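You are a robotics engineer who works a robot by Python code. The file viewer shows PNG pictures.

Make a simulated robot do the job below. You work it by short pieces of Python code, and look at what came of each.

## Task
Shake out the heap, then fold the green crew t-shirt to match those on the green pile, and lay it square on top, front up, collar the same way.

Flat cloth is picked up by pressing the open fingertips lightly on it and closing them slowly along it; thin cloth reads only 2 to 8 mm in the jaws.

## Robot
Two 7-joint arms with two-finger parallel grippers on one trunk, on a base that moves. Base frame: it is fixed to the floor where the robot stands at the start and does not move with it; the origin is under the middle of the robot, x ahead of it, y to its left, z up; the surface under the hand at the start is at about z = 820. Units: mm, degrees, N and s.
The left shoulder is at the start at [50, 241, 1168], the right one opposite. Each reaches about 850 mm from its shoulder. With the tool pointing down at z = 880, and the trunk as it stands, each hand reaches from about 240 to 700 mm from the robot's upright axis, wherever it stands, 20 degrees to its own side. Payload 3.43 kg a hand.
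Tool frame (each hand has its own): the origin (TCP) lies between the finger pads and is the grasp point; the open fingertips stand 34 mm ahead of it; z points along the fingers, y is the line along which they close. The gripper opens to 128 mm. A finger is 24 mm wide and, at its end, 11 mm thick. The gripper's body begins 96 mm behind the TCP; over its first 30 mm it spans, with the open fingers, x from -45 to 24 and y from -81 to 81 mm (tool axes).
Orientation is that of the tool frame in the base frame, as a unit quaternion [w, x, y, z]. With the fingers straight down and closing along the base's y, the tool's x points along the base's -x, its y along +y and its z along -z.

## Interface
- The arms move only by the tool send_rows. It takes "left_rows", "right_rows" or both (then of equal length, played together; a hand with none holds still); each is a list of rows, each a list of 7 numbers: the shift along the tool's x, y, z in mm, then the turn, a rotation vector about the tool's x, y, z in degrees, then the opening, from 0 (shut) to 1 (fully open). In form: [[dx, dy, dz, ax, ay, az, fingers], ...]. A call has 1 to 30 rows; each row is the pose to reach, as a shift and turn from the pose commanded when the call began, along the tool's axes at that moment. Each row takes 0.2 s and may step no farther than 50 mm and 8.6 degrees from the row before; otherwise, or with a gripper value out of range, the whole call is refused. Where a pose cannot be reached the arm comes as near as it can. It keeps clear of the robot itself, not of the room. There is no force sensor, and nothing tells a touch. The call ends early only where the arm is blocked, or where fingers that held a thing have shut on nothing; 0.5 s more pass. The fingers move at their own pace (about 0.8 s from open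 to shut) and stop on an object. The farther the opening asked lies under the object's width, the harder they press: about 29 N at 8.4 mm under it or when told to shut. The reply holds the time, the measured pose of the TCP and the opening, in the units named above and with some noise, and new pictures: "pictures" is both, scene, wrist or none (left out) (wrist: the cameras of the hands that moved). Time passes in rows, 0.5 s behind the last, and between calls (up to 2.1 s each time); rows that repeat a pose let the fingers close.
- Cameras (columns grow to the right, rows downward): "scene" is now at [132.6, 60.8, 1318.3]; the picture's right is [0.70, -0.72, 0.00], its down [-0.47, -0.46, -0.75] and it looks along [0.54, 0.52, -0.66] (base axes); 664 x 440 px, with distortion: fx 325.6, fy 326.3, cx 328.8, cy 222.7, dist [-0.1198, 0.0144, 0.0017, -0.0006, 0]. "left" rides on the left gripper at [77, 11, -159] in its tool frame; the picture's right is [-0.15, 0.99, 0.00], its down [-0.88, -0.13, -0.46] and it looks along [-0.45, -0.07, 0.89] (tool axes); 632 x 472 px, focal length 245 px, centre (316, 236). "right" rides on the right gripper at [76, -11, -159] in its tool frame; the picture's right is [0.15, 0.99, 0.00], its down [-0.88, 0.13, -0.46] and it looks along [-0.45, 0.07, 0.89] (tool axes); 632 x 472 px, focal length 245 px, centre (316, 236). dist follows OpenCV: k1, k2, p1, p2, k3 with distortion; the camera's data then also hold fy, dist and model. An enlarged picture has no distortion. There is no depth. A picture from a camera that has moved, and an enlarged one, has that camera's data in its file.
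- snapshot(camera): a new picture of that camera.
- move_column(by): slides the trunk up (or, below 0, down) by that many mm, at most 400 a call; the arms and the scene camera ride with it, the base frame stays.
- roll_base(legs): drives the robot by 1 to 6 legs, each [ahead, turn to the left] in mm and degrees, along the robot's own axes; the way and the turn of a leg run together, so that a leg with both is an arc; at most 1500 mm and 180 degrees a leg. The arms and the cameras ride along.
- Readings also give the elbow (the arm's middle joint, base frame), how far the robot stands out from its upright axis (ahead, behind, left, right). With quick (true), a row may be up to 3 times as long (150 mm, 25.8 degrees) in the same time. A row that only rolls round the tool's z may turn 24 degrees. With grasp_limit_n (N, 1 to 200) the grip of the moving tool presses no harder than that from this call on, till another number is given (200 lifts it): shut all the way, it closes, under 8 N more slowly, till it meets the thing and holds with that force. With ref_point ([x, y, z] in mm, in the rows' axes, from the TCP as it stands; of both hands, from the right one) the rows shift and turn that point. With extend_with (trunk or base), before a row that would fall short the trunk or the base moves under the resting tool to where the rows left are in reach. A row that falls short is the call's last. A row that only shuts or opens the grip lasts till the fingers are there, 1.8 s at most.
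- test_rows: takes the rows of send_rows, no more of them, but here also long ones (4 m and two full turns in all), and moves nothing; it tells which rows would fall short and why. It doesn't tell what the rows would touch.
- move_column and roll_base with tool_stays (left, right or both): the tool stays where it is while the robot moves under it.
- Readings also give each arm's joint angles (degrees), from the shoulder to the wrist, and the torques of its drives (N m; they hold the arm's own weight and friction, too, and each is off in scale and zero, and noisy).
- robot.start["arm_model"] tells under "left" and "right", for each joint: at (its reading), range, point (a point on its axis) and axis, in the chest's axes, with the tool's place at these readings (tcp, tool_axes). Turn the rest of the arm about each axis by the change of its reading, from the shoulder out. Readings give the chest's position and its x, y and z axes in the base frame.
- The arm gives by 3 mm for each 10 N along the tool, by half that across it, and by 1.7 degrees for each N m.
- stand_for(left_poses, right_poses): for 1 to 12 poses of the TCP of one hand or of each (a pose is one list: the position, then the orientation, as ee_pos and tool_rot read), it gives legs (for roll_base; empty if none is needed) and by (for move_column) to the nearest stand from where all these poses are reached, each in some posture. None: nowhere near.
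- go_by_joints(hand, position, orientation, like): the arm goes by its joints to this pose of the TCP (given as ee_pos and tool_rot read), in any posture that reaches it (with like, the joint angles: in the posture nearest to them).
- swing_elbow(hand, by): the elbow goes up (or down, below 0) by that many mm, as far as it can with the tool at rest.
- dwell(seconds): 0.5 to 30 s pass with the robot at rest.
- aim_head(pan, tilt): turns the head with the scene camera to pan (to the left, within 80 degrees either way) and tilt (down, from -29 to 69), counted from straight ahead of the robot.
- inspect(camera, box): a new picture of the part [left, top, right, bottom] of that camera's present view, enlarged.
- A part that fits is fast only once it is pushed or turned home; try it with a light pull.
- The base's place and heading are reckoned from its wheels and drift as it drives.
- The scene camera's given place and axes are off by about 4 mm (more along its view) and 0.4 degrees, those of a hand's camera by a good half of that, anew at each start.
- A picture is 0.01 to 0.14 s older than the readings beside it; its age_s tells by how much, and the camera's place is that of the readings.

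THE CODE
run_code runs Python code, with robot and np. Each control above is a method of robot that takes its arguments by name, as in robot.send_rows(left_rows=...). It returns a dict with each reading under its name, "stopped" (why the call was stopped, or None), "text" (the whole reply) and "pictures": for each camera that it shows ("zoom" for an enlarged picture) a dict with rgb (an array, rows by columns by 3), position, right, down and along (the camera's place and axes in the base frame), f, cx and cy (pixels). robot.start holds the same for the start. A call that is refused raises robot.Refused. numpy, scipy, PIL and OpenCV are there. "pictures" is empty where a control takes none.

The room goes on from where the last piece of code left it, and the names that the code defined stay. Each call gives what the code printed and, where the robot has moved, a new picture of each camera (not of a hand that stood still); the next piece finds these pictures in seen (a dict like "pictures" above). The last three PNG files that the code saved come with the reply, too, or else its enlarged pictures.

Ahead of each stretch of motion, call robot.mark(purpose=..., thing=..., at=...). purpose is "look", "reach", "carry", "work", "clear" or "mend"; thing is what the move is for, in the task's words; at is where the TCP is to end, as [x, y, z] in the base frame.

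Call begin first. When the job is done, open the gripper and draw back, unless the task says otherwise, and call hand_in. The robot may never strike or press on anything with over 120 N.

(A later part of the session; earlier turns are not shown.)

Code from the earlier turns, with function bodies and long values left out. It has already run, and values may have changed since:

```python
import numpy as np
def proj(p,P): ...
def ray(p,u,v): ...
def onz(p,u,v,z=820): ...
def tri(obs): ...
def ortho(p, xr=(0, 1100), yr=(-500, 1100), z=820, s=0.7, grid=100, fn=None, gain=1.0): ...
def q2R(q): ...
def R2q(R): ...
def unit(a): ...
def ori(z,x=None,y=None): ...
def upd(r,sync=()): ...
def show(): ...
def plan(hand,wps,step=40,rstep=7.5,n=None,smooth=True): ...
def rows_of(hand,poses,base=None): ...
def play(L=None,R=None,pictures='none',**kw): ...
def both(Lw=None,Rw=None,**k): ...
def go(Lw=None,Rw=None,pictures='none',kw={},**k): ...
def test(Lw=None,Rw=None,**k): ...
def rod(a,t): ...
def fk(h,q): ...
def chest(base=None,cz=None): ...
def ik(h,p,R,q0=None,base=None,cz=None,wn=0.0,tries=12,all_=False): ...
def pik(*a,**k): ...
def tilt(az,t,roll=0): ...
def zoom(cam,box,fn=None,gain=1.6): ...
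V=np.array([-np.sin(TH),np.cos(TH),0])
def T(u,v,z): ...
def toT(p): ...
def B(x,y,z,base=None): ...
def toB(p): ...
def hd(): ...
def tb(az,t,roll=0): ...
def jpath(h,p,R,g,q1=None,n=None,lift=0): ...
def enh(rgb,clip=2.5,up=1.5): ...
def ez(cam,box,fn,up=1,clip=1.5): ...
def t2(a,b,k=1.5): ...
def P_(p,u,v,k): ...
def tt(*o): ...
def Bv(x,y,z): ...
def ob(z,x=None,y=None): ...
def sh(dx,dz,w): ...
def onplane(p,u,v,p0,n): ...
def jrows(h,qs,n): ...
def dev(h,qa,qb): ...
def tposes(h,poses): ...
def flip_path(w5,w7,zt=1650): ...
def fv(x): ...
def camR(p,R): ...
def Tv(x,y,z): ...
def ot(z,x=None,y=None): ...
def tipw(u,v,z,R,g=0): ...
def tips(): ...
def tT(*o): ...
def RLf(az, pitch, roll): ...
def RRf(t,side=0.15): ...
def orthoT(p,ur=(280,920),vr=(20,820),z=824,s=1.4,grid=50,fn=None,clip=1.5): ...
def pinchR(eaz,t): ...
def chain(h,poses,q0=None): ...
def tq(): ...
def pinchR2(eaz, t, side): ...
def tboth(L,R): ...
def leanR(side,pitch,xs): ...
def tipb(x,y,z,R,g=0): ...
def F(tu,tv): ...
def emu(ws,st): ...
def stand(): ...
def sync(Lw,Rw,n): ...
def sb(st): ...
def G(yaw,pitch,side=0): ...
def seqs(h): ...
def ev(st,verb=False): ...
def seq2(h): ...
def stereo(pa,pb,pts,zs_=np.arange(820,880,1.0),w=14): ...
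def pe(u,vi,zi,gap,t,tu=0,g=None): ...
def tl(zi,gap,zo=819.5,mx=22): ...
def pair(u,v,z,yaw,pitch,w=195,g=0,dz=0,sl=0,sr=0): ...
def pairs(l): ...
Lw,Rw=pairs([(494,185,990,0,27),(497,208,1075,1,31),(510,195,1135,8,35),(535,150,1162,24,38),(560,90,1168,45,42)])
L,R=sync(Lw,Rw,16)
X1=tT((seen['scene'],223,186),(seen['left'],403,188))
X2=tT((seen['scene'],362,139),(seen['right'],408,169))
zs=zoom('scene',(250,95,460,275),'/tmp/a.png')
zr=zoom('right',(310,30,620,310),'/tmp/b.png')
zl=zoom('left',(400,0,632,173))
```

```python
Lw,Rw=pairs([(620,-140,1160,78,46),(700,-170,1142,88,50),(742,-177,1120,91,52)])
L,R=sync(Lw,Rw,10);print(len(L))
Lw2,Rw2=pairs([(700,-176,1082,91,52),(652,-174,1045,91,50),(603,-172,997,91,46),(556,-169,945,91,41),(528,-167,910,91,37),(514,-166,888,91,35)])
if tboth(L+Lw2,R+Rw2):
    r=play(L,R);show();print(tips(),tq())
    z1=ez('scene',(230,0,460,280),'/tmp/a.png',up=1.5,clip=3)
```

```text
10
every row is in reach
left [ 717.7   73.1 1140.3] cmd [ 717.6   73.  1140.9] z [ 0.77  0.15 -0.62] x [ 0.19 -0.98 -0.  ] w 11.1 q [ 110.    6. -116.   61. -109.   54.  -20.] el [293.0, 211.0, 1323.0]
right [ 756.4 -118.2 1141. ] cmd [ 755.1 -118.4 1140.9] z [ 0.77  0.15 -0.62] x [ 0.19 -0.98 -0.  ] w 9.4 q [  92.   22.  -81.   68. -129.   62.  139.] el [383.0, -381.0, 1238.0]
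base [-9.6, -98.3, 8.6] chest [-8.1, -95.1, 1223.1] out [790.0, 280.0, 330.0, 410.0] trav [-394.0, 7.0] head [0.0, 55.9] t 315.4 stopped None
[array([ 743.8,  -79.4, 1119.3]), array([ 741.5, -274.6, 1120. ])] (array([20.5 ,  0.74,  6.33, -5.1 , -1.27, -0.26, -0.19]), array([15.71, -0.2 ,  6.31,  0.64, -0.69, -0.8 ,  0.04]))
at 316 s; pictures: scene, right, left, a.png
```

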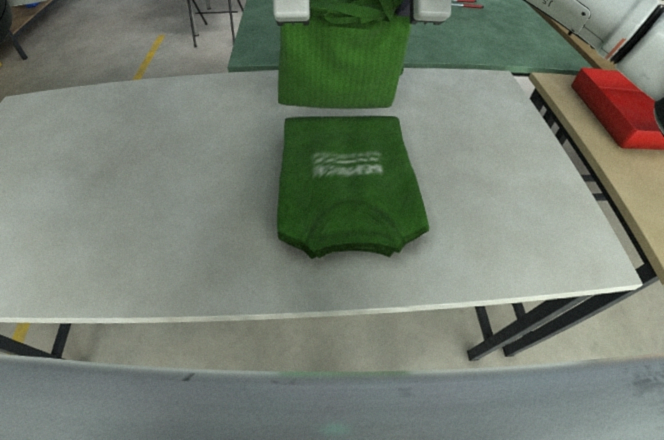

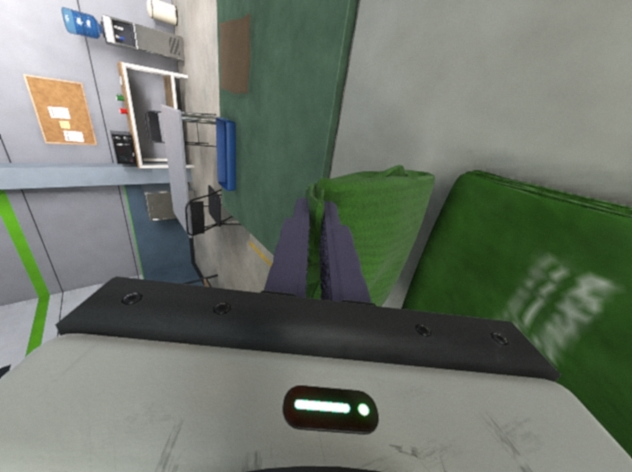

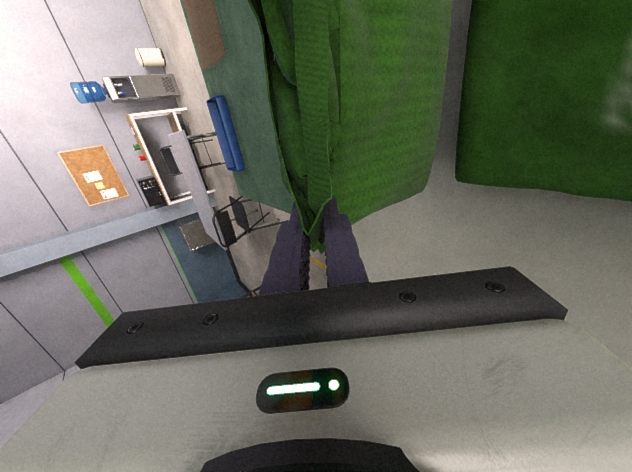

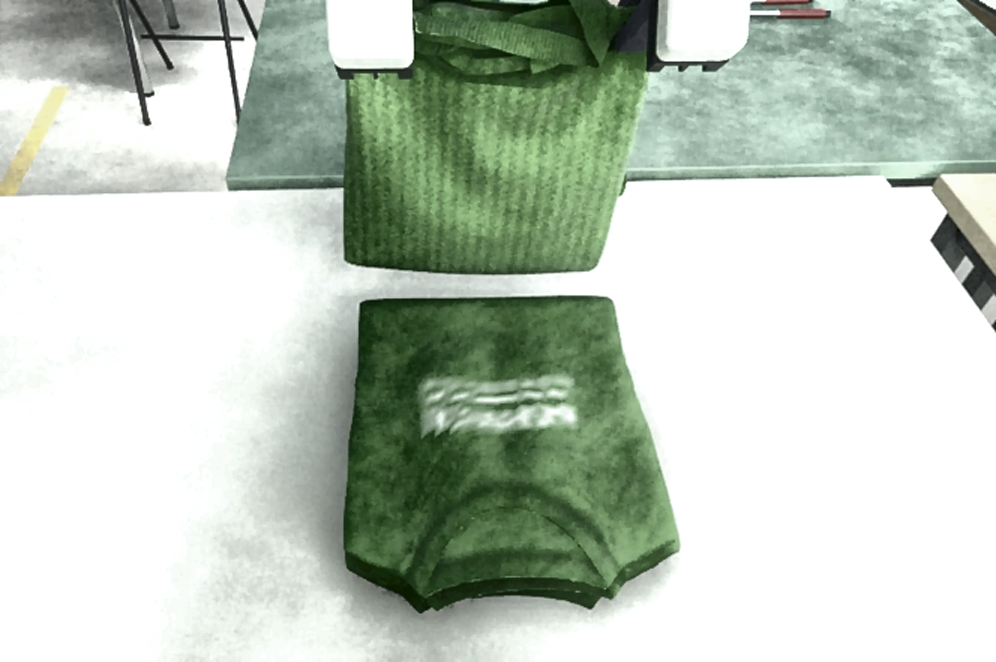

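```python
S=seen['scene'];Lp=seen['left'];Rp=seen['right']
print('packet bottom L');a=tT((S,279,104),(Lp,425,190))
print('packet bottom R');b=tT((S,391,107),(Rp,433,175))
print('pile far L');c=tT((S,285,118),(Lp,457,179))
print('pile far R');d=tT((S,397,117),(Rp,467,172))
for nm,p,xy in(('S',S,[(279,104),(391,107),(285,118),(397,117)]),):
    print([toT(onz(p,x,y,z)).round() for (x,y),z in zip(xy,(886,886,868,868))])
```

```text
packet bottom L
[785. -21. 878.] [0.2 0.2]
packet bottom R
[ 774. -291.  868.] [1.5 1.5]
pile far L
[745. -37. 866.] [2.2 2.2]
pile far R
[ 732. -302.  866.] [3.3 3.3]
[array([774., -23., 886.]), array([ 747., -285.,  886.]), array([743., -36., 868.]), array([ 733., -299.,  868.])]
at 316 s; pictures: none, as the robot has not moved
```

```python
Lw,Rw=pairs([(722,-188,1110,90.5,52),(686,-187,1078,90.5,52),(647,-183,1042,90.5,50),(603,-178,997,90.5,46)])
L,R=sync(Lw,Rw,10);print(len(L))
if tboth(L,R):
    r=play(L,R);show();print(tips(),tq())
    z1=ez('scene',(230,20,460,280),'/tmp/a.png',up=1.5,clip=3)
    z2=ez('left',(200,60,560,330),'/tmp/b.png',up=1.4,clip=3)
    z3=ez('right',(200,60,560,330),'/tmp/c.png',up=1.4,clip=3)
```

```text
10
every row is in reach
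left [ 582.9   42.9 1020.4] cmd [ 583.4   42.9 1020.6] z [ 0.71  0.14 -0.69] x [ 0.2  -0.98  0.  ] w 11.1 q [ 110.   13. -121.   96. -124.   62.   12.] el [285.0, 245.0, 1316.0]
right [ 622.7 -147.7 1021.3] cmd [ 622.6 -148.1 1020.6] z [ 0.71  0.14 -0.69] x [ 0.2  -0.98  0.  ] w 9.4 q [  83.   39.  -88.  104. -139.   70.  160.] el [354.0, -464.0, 1191.0]
base [-9.6, -98.3, 8.6] chest [-8.3, -95.3, 1222.5] out [650.0, 280.0, 360.0, 480.0] trav [-394.0, 7.0] head [0.0, 55.9] t 319.3 stopped None
[array([603.4, -80.5, 996.8]), array([ 602.4, -275.2,  997.8])] (array([17.69,  1.3 ,  7.34, -3.36, -1.18,  0.33, -0.17]), array([11.59, -0.45,  6.72,  0.39, -0.72, -0.29, -0.02]))
at 320 s; pictures: scene, right, left, a.png, b.png, c.png
```

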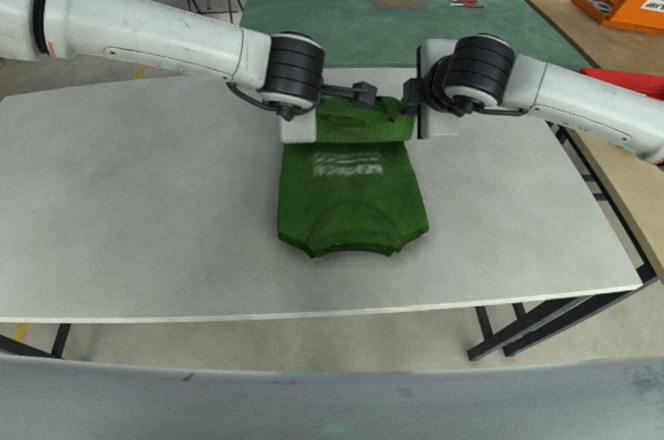

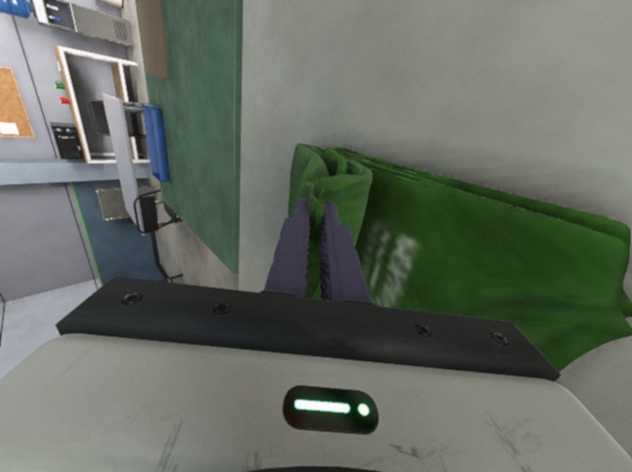

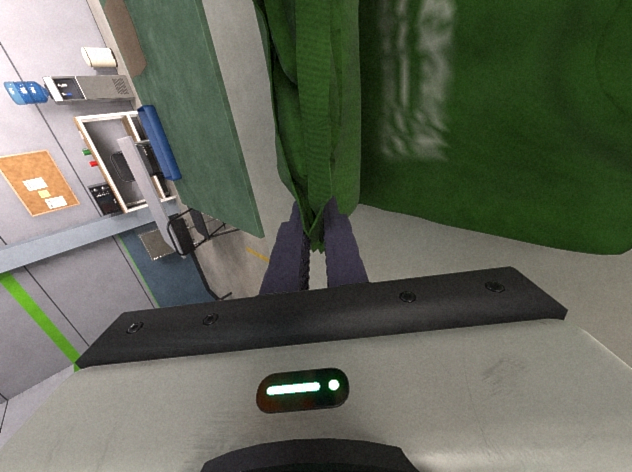

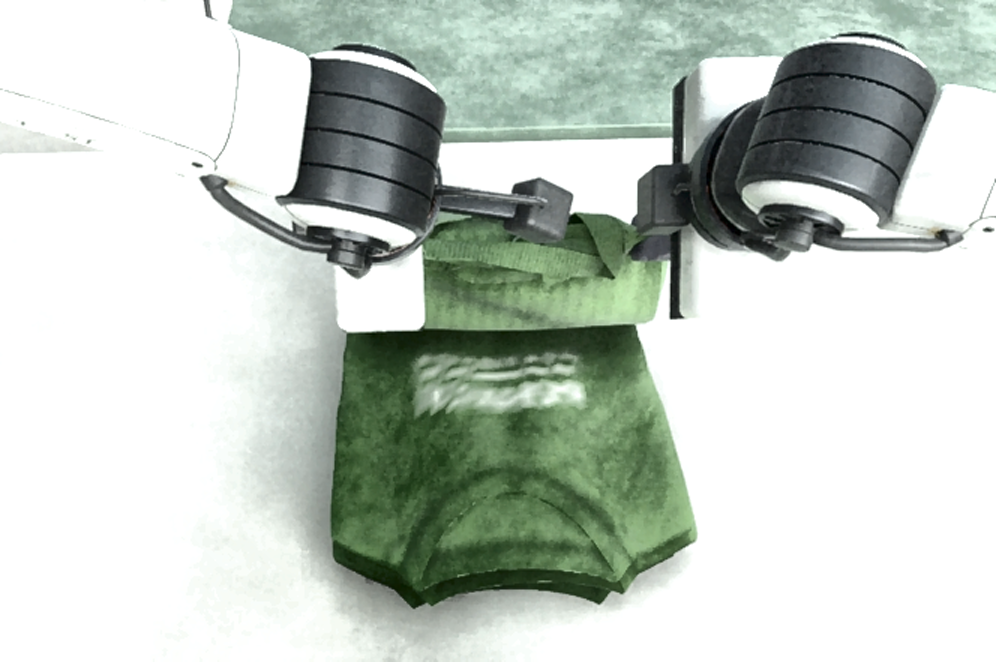

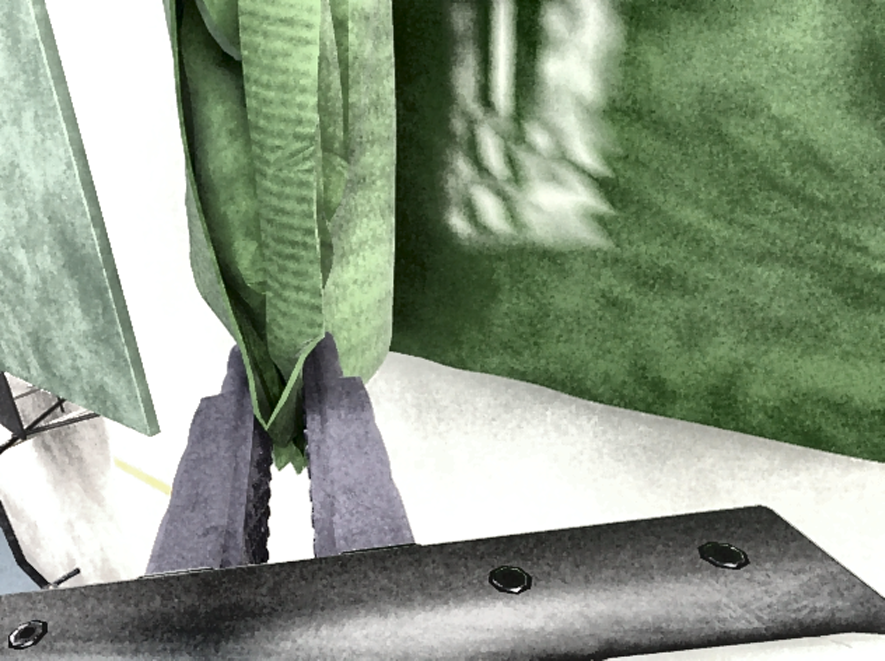

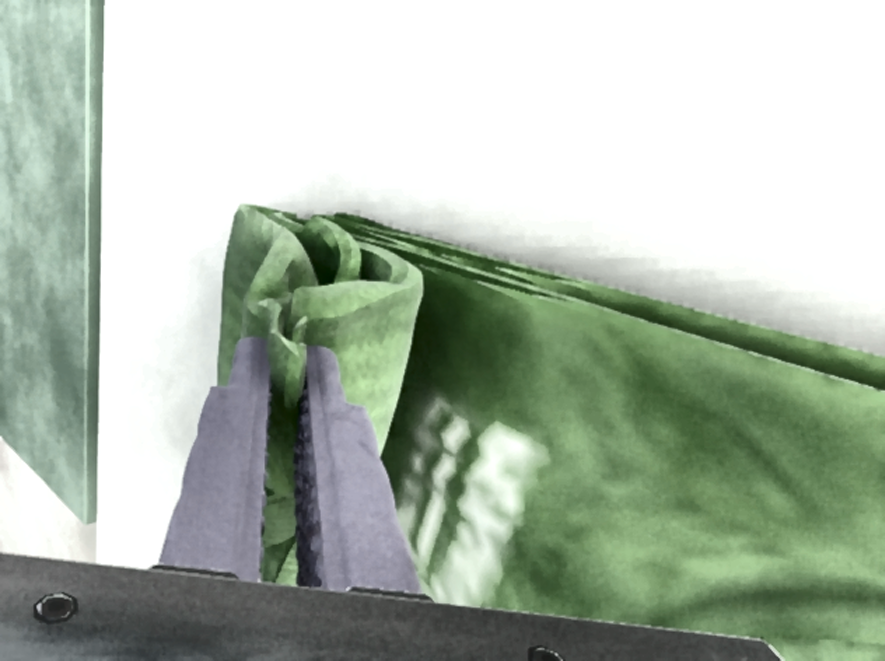

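```python
Rp=seen['right']
def onv(p,x,y,v):
    d=ray(p,x,y);t=(v-toT(p['position'])[1])/(d@V);return toT(p['position']+t*d).round()
print(toT(Rp['position']).round())
for nm,(x,y) in dict(fold=(298,144),belly=(372,175),pilecorner=(336,147)).items():
    print(nm,[onv(Rp,x,y,v) for v in(-295,-305)],[toT(onz(Rp,x,y,z)).round() for z in (868,885,900)])
print(toT(onz(seen['scene'],400,141,880)).round(),toT(onz(seen['scene'],400,141,900)).round())
```

```text
[ 470. -349. 1140.]
fold [array([ 828., -295.,  831.]), array([ 762., -305.,  888.])] [array([ 785., -301.,  868.]), array([ 766., -304.,  885.]), array([ 748., -307.,  900.])]
belly [array([ 626., -295.,  888.]), array([ 597., -305.,  935.])] [array([ 638., -291.,  868.]), array([ 628., -294.,  885.]), array([ 619., -297.,  900.])]
pilecorner [array([ 811., -295.,  745.]), array([ 748., -305.,  818.])] [array([ 705., -312.,  868.]), array([ 691., -314.,  885.]), array([ 678., -316.,  900.])]
[ 635. -285.  880.] [ 613. -277.  900.]
at 320 s; pictures: none, as the robot has not moved
```

```python
Lw,Rw=pairs([(562,-174,962,90.5,43),(532,-170,922,90.5,39),(514,-167,890,90.5,35)])
L,R=sync(Lw,Rw,8);print(len(L))
if tboth(L,R):
    r=play(L,R);show();print(tips(),tq())
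    z1=ez('scene',(230,70,460,280),'/tmp/a.png',up=1.5,clip=3)
    z2=ez('left',(150,0,510,300),'/tmp/b.png',up=1.4,clip=3)
    z3=ez('right',(150,60,510,330),'/tmp/c.png',up=1.4,clip=3)
```

```text
8
every row is in reach
left [499.9  35.6 919.3] cmd [498.9  36.  917.9] z [ 0.57  0.12 -0.81] x [ 0.2  -0.98 -0.  ] w 11.2 q [ 102.   13. -125.  105. -126.   63.   21.] el [295.0, 248.0, 1278.0]
right [ 539.6 -154.9  921. ] cmd [ 538.1 -155.   917.9] z [ 0.57  0.12 -0.81] x [ 0.2  -0.98 -0.01] w 9.4 q [  74.   40.  -92.  112. -141.   72.  167.] el [342.0, -474.0, 1154.0]
base [-9.6, -98.3, 8.6] chest [-8.7, -95.4, 1223.5] out [570.0, 280.0, 360.0, 490.0] trav [-394.0, 7.0] head [0.0, 55.9] t 322.4 stopped None
[array([516. , -70.1, 891.6]), array([ 514.9, -264.6,  893.3])] (array([14.44,  0.53,  5.55, -1.03,  0.61, -0.04, -0.13]), array([ 8.26,  0.42,  4.39,  2.38,  0.42,  0.  , -0.05]))
at 324 s; pictures: scene, right, left, a.png, b.png, c.png
```

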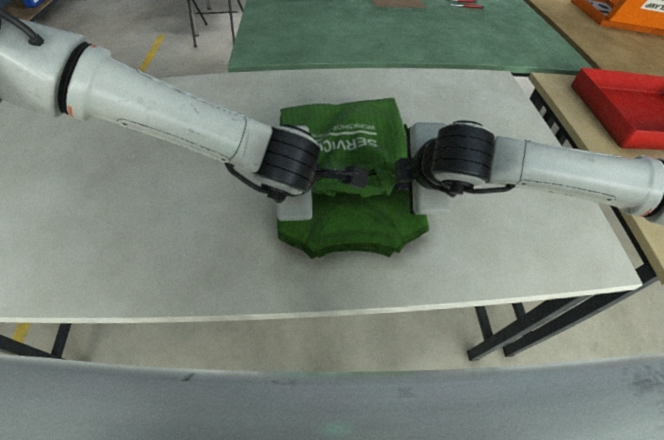

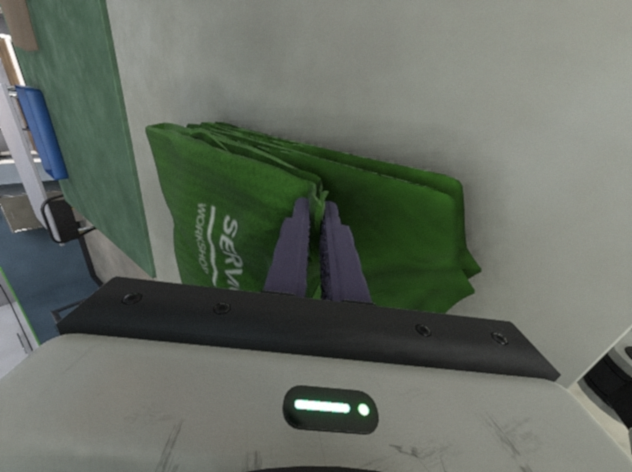

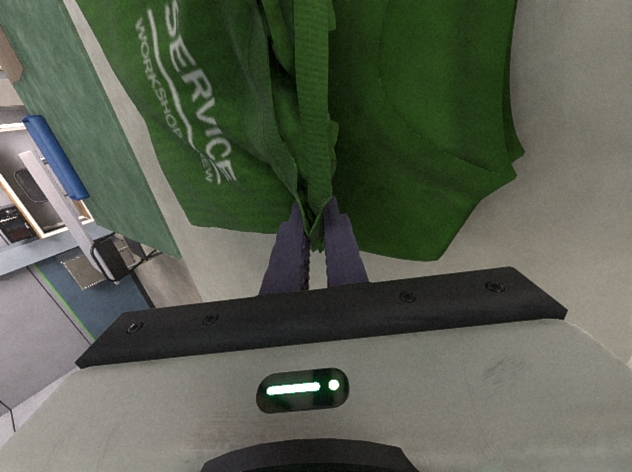

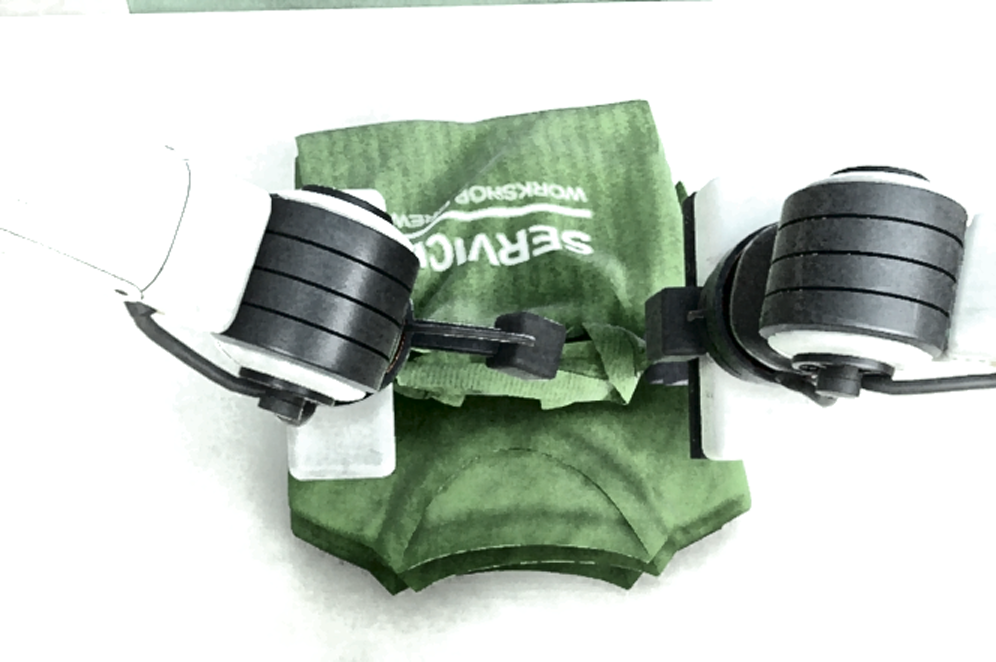

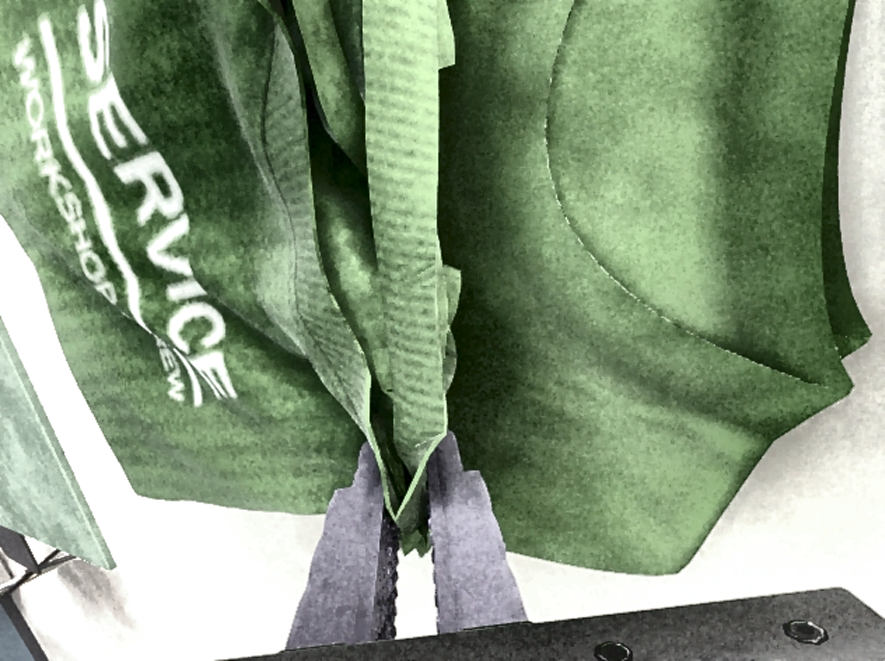

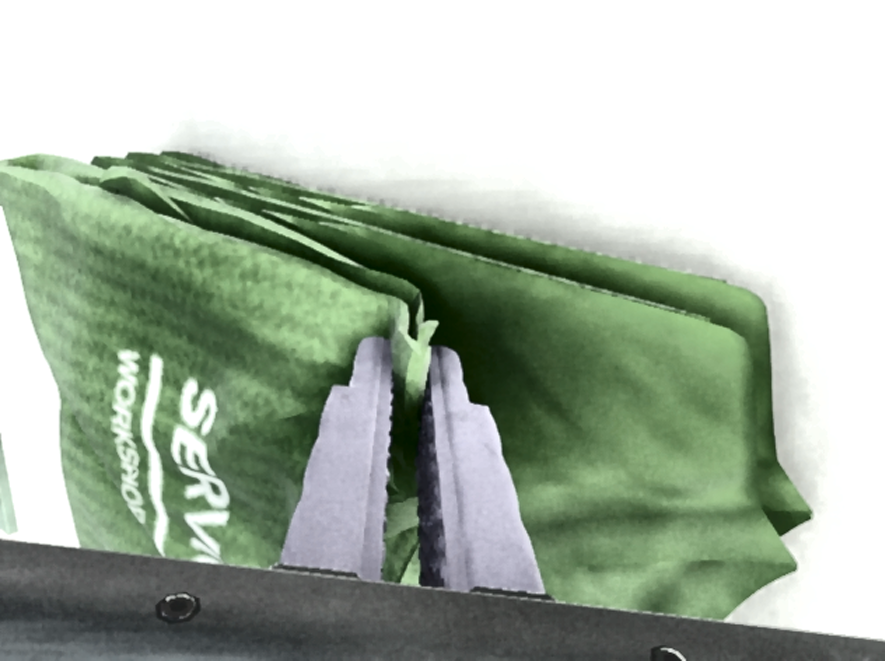

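```python
S=seen['scene'];Lp=seen['left'];Rp=seen['right']
print('fold R');tT((S,394,98),(Rp,146,128))
print('fold L');tT((S,281,108),(Lp,191,224))
zs=zoom('scene',(250,80,460,275));zr=zoom('right',(120,90,500,374));zl=zoom('left',(80,0,540,343))
A=orthoT(zs,(330,820),(-360,40),z=895,s=1.6,fn='/tmp/a.png');Bq=orthoT(zr,(330,820),(-360,40),z=895,s=1.6,fn='/tmp/b.png');C=orthoT(zl,(330,820),(-360,40),z=895,s=1.6,fn='/tmp/c.png')
```

```text
fold R
[ 756. -292.  910.] [4.3 4.3]
fold L
[749. -29. 893.] [0.3 0.3]
at 327 s; pictures: a.png, b.png, c.png
```

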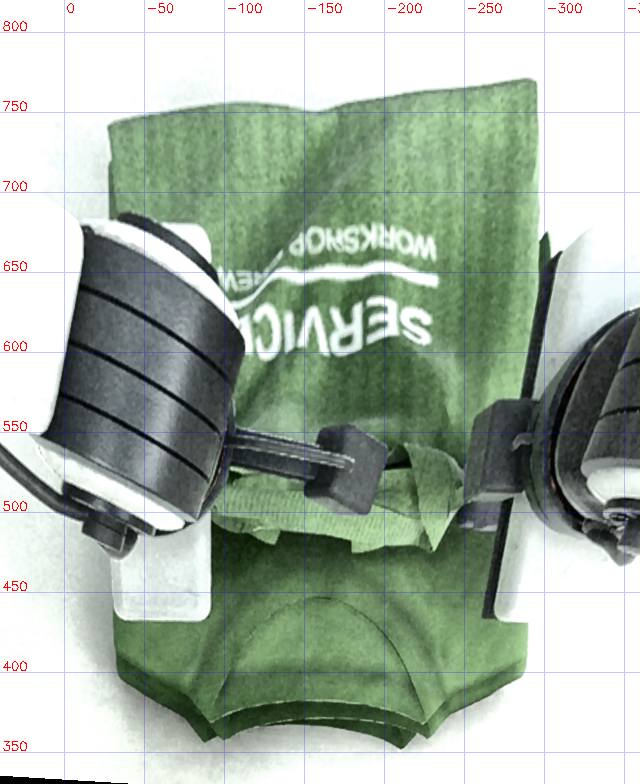

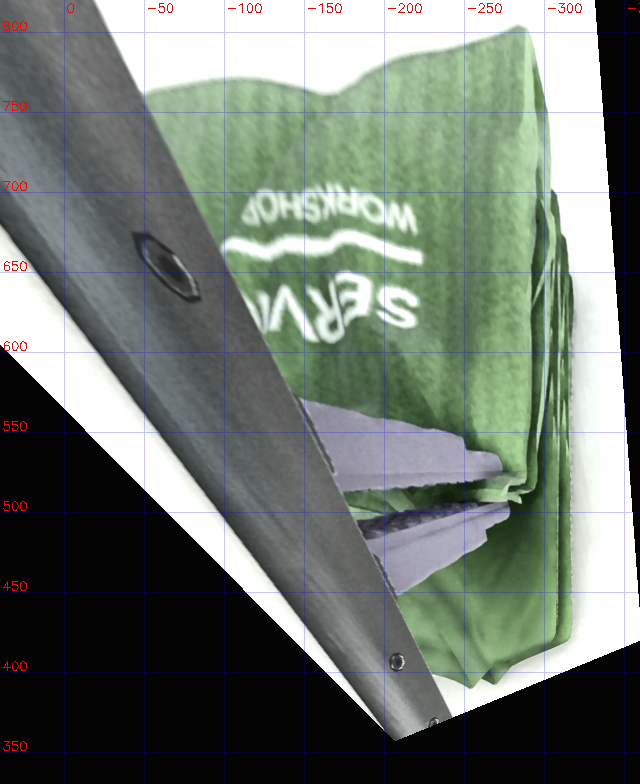

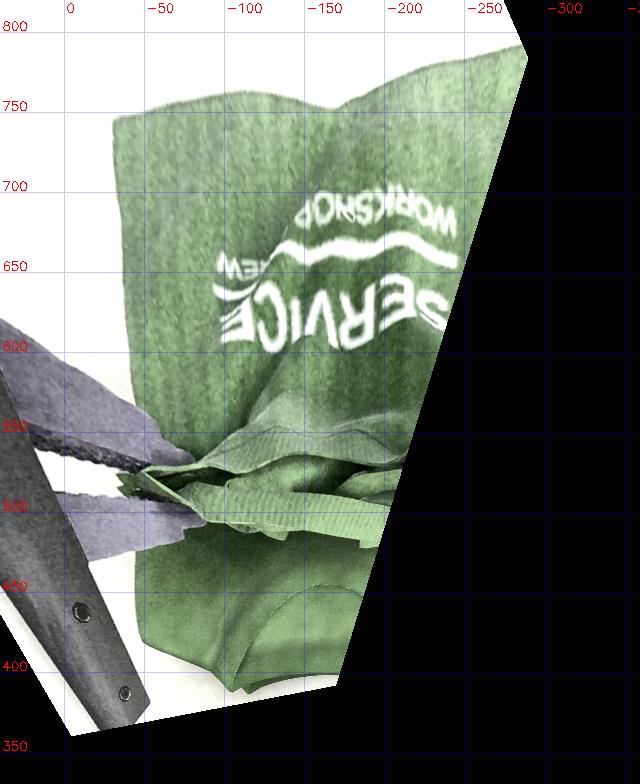

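```python
def pu(v,ui,zi,gap,t,g=None,yaw=90.5):
    a=np.radians(t);return tipw(ui-gap/2*np.cos(a),v,zi-gap/2*np.sin(a),G(yaw,t),gap/128 if g is None else g)
vL,vR=-70,-264.5
seq=[(518,897,16,30),(517,898,24,24),(516,898,30,18)]
L=[pu(vL,*s) for s in seq];R=[pu(vR,*s) for s in seq]
if tboth(L,R):
    robot.mark(purpose='work',thing='let go of the green crew t-shirt and stroke its collar end flat',at=list(T(430,vL,925).round()))
    r=play(L,R);show();print(tips(),tq())
    z1=ez('scene',(270,120,440,250),'/tmp/a.png',up=1.5,clip=3)
    z2=ez('left',(200,60,460,290),'/tmp/b.png',up=1.4,clip=3)
    z3=ez('right',(230,130,430,300),'/tmp/c.png',up=1.4,clip=3)
```

```text
every row is in reach
left [494.9  34.  926.1] cmd [495.   34.6 925.7] z [ 0.3   0.06 -0.95] x [ 0.2  -0.98  0.  ] w 30.2 q [ 103.   15. -120.   94.  -98.   61.   -4.] el [291.0, 256.0, 1281.0]
right [ 536.4 -155.3  926.2] cmd [ 535.7 -155.6  925.7] z [ 0.31  0.06 -0.95] x [ 0.2  -0.98  0.  ] w 29.5 q [  79.   36.  -89.  100. -116.   78.  154.] el [358.0, -450.0, 1175.0]
base [-9.7, -98.3, 8.6] chest [-8.3, -95.3, 1223.1] out [570.0, 280.0, 370.0, 460.0] trav [-394.0, 7.0] head [0.0, 55.9] t 330.6 stopped None
[array([501.5, -70.6, 893.8]), array([ 502.5, -264.4,  893.9])] (array([17.46,  0.77,  7.32, -2.45, -0.2 ,  0.04, -0.07]), array([12.01,  0.68,  6.47,  1.48, -0.26, -0.29, -0.09]))
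at 331 s; pictures: scene, right, left, a.png, b.png, c.png
```

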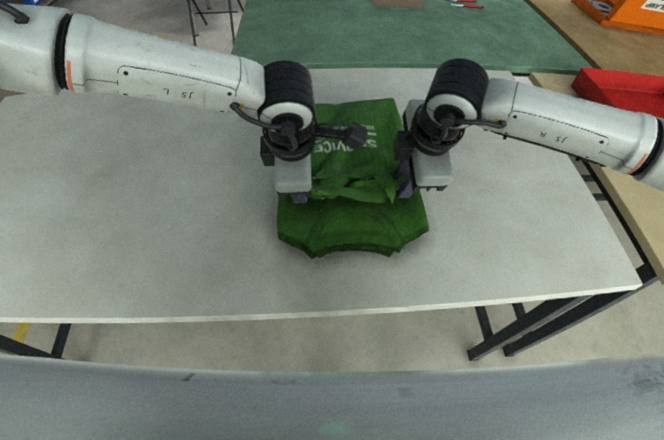

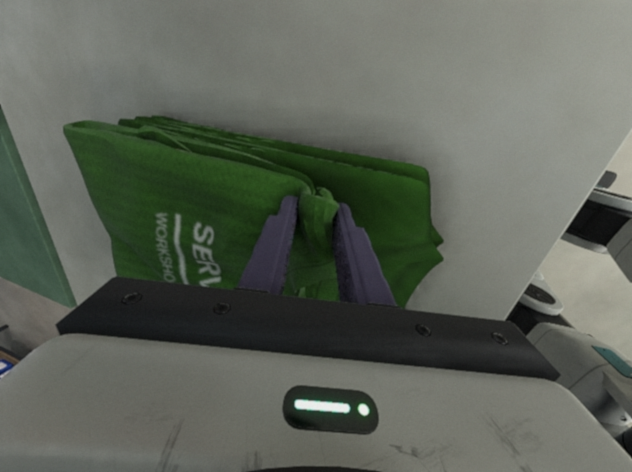

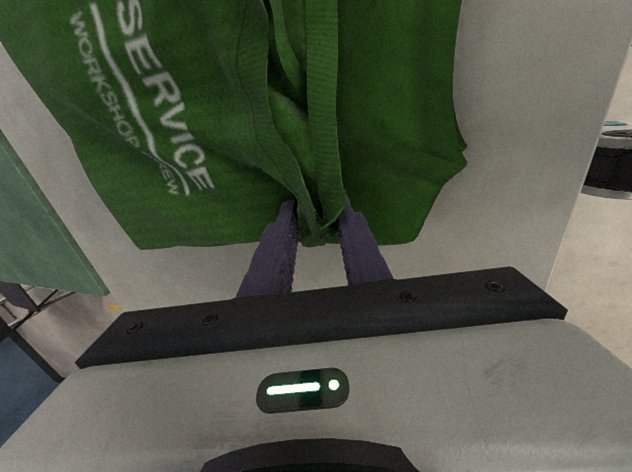

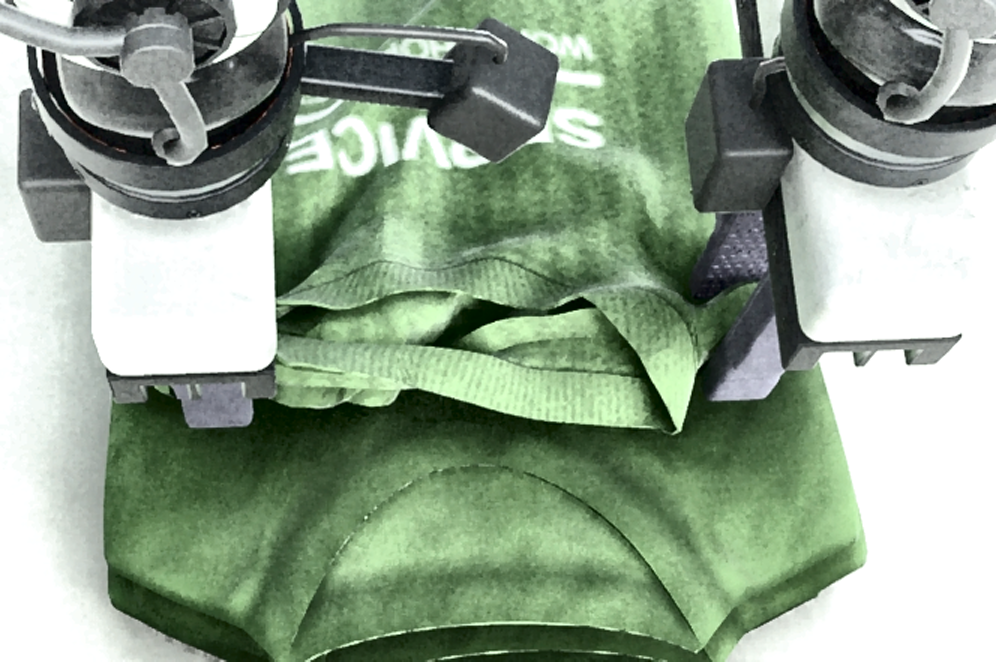

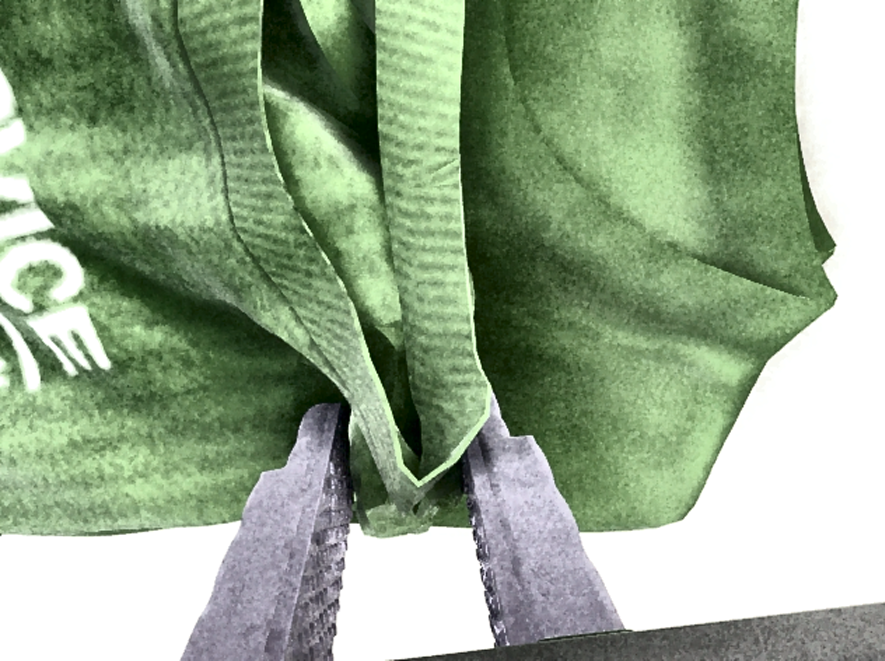

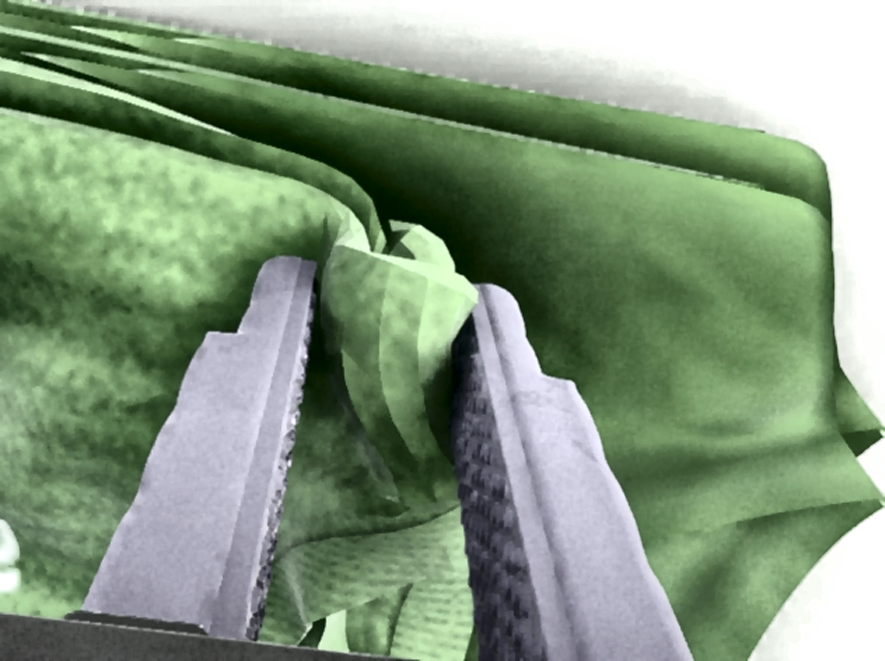

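```python
seq=[(515,899,44,12),(514,899,58,7),(513,899,72,4),(512,899,84,2)]
L=[pu(vL,*s) for s in seq];R=[pu(vR,*s) for s in seq]
if tboth(L,R):
    r=play(L,R);show();print(tips(),tq())
    z1=ez('scene',(270,120,440,250),'/tmp/a.png',up=1.5,clip=3)
    z2=ez('left',(200,60,460,290),'/tmp/b.png',up=1.4,clip=3)
    z3=ez('right',(220,130,420,300),'/tmp/c.png',up=1.4,clip=3)
```

```text
every row is in reach
left [472.8  29.2 931.6] cmd [473.1  29.8 931.5] z [ 0.03  0.   -1.  ] x [ 0.2  -0.98  0.  ] w 83.9 q [ 100.   14. -114.   84.  -80.   69.  -21.] el [294.0, 255.0, 1265.0]
right [ 514.4 -160.2  931.2] cmd [ 513.9 -160.3  931.5] z [ 0.04  0.01 -1.  ] x [ 0.2  -0.98 -0.  ] w 83.7 q [  81.   32.  -87.   89. -100.   87.  145.] el [367.0, -429.0, 1179.0]
base [-9.7, -98.3, 8.6] chest [-8.4, -95.2, 1223.1] out [570.0, 280.0, 370.0, 450.0] trav [-394.0, 7.0] head [0.0, 55.9] t 332.7 stopped None
[array([469.6, -70.7, 897.6]), array([ 470.7, -264.4,  897.2])] (array([ 1.761e+01,  1.000e-02,  7.870e+00, -2.800e+00,  1.600e-01,
        1.000e-01, -9.000e-02]), array([ 1.201e+01, -3.900e-01,  6.120e+00,  8.200e-01,  3.000e-02,
       -5.000e-02, -1.000e-02]))
at 334 s; pictures: scene, right, left, a.png, b.png, c.png
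```

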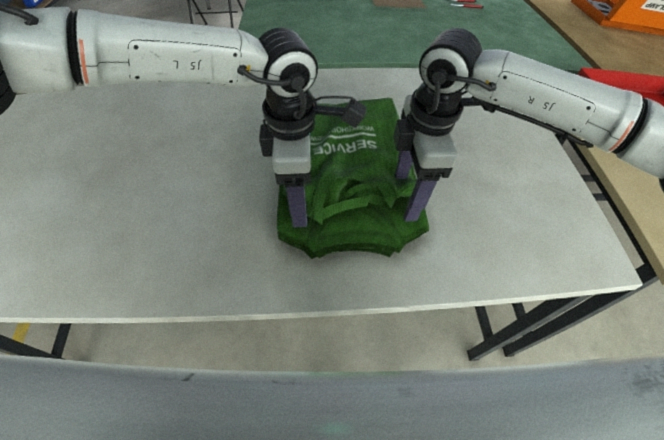

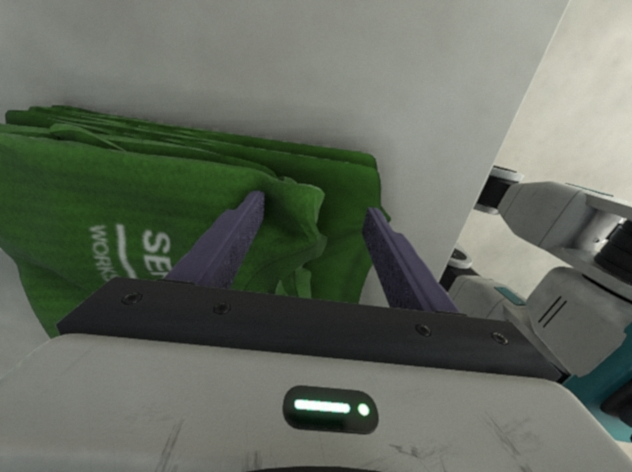

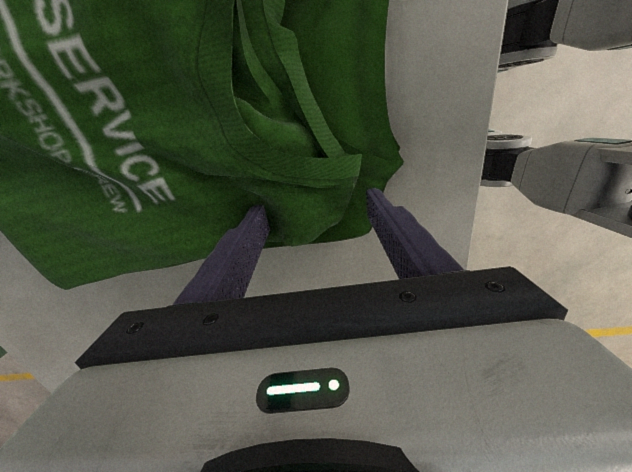

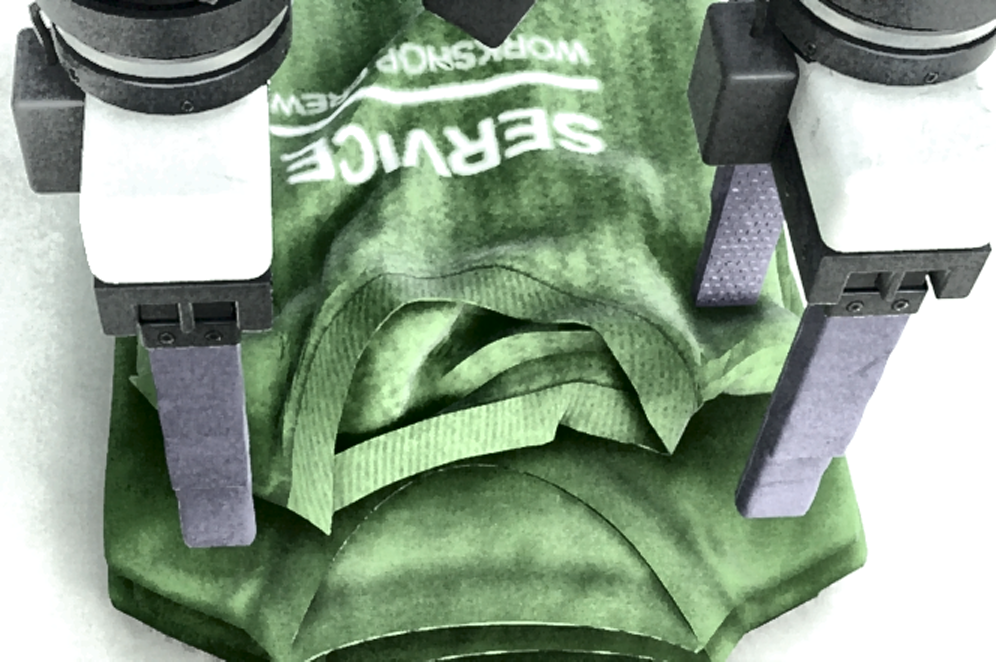

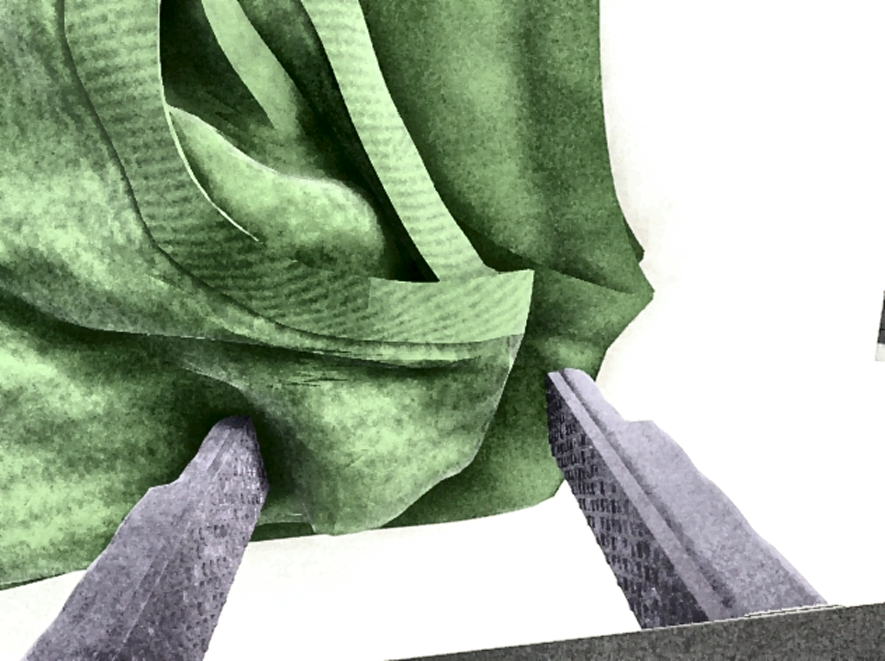

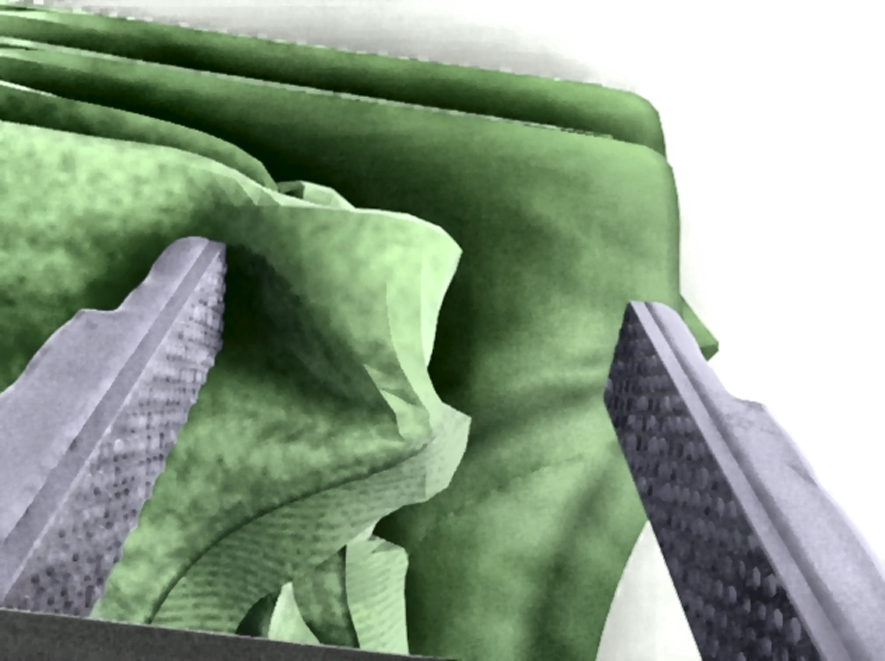

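```python
print('L collar tip');tT(P_(z1,328,532,1.5),P_(z2,527,330,1.4))
print('L collar tip inner');tT(P_(z1,335,455,1.5),P_(z2,440,282,1.4))
print('R collar tip');tT(P_(z1,672,452,1.5),P_(z3,468,420,1.4))
zs=zoom('scene',(270,150,440,262));zl=zoom('left',(200,0,460,260));zr=zoom('right',(220,130,420,300))
A=orthoT(zs,(370,600),(-330,0),z=905,s=3,fn='/tmp/a.png',grid=25);Bq=orthoT(zr,(370,600),(-330,0),z=905,s=3,fn='/tmp/b.png',grid=25);C=orthoT(zl,(370,600),(-330,0),z=905,s=3,fn='/tmp/c.png',grid=25)
```

```text
L collar tip
[ 427. -102.  890.] [5.8 5.8]
L collar tip inner
[ 452. -113.  896.] [1.5 1.5]
R collar tip
[ 457. -233.  883.] [0.2 0.2]
at 336 s; pictures: a.png, b.png, c.png
```

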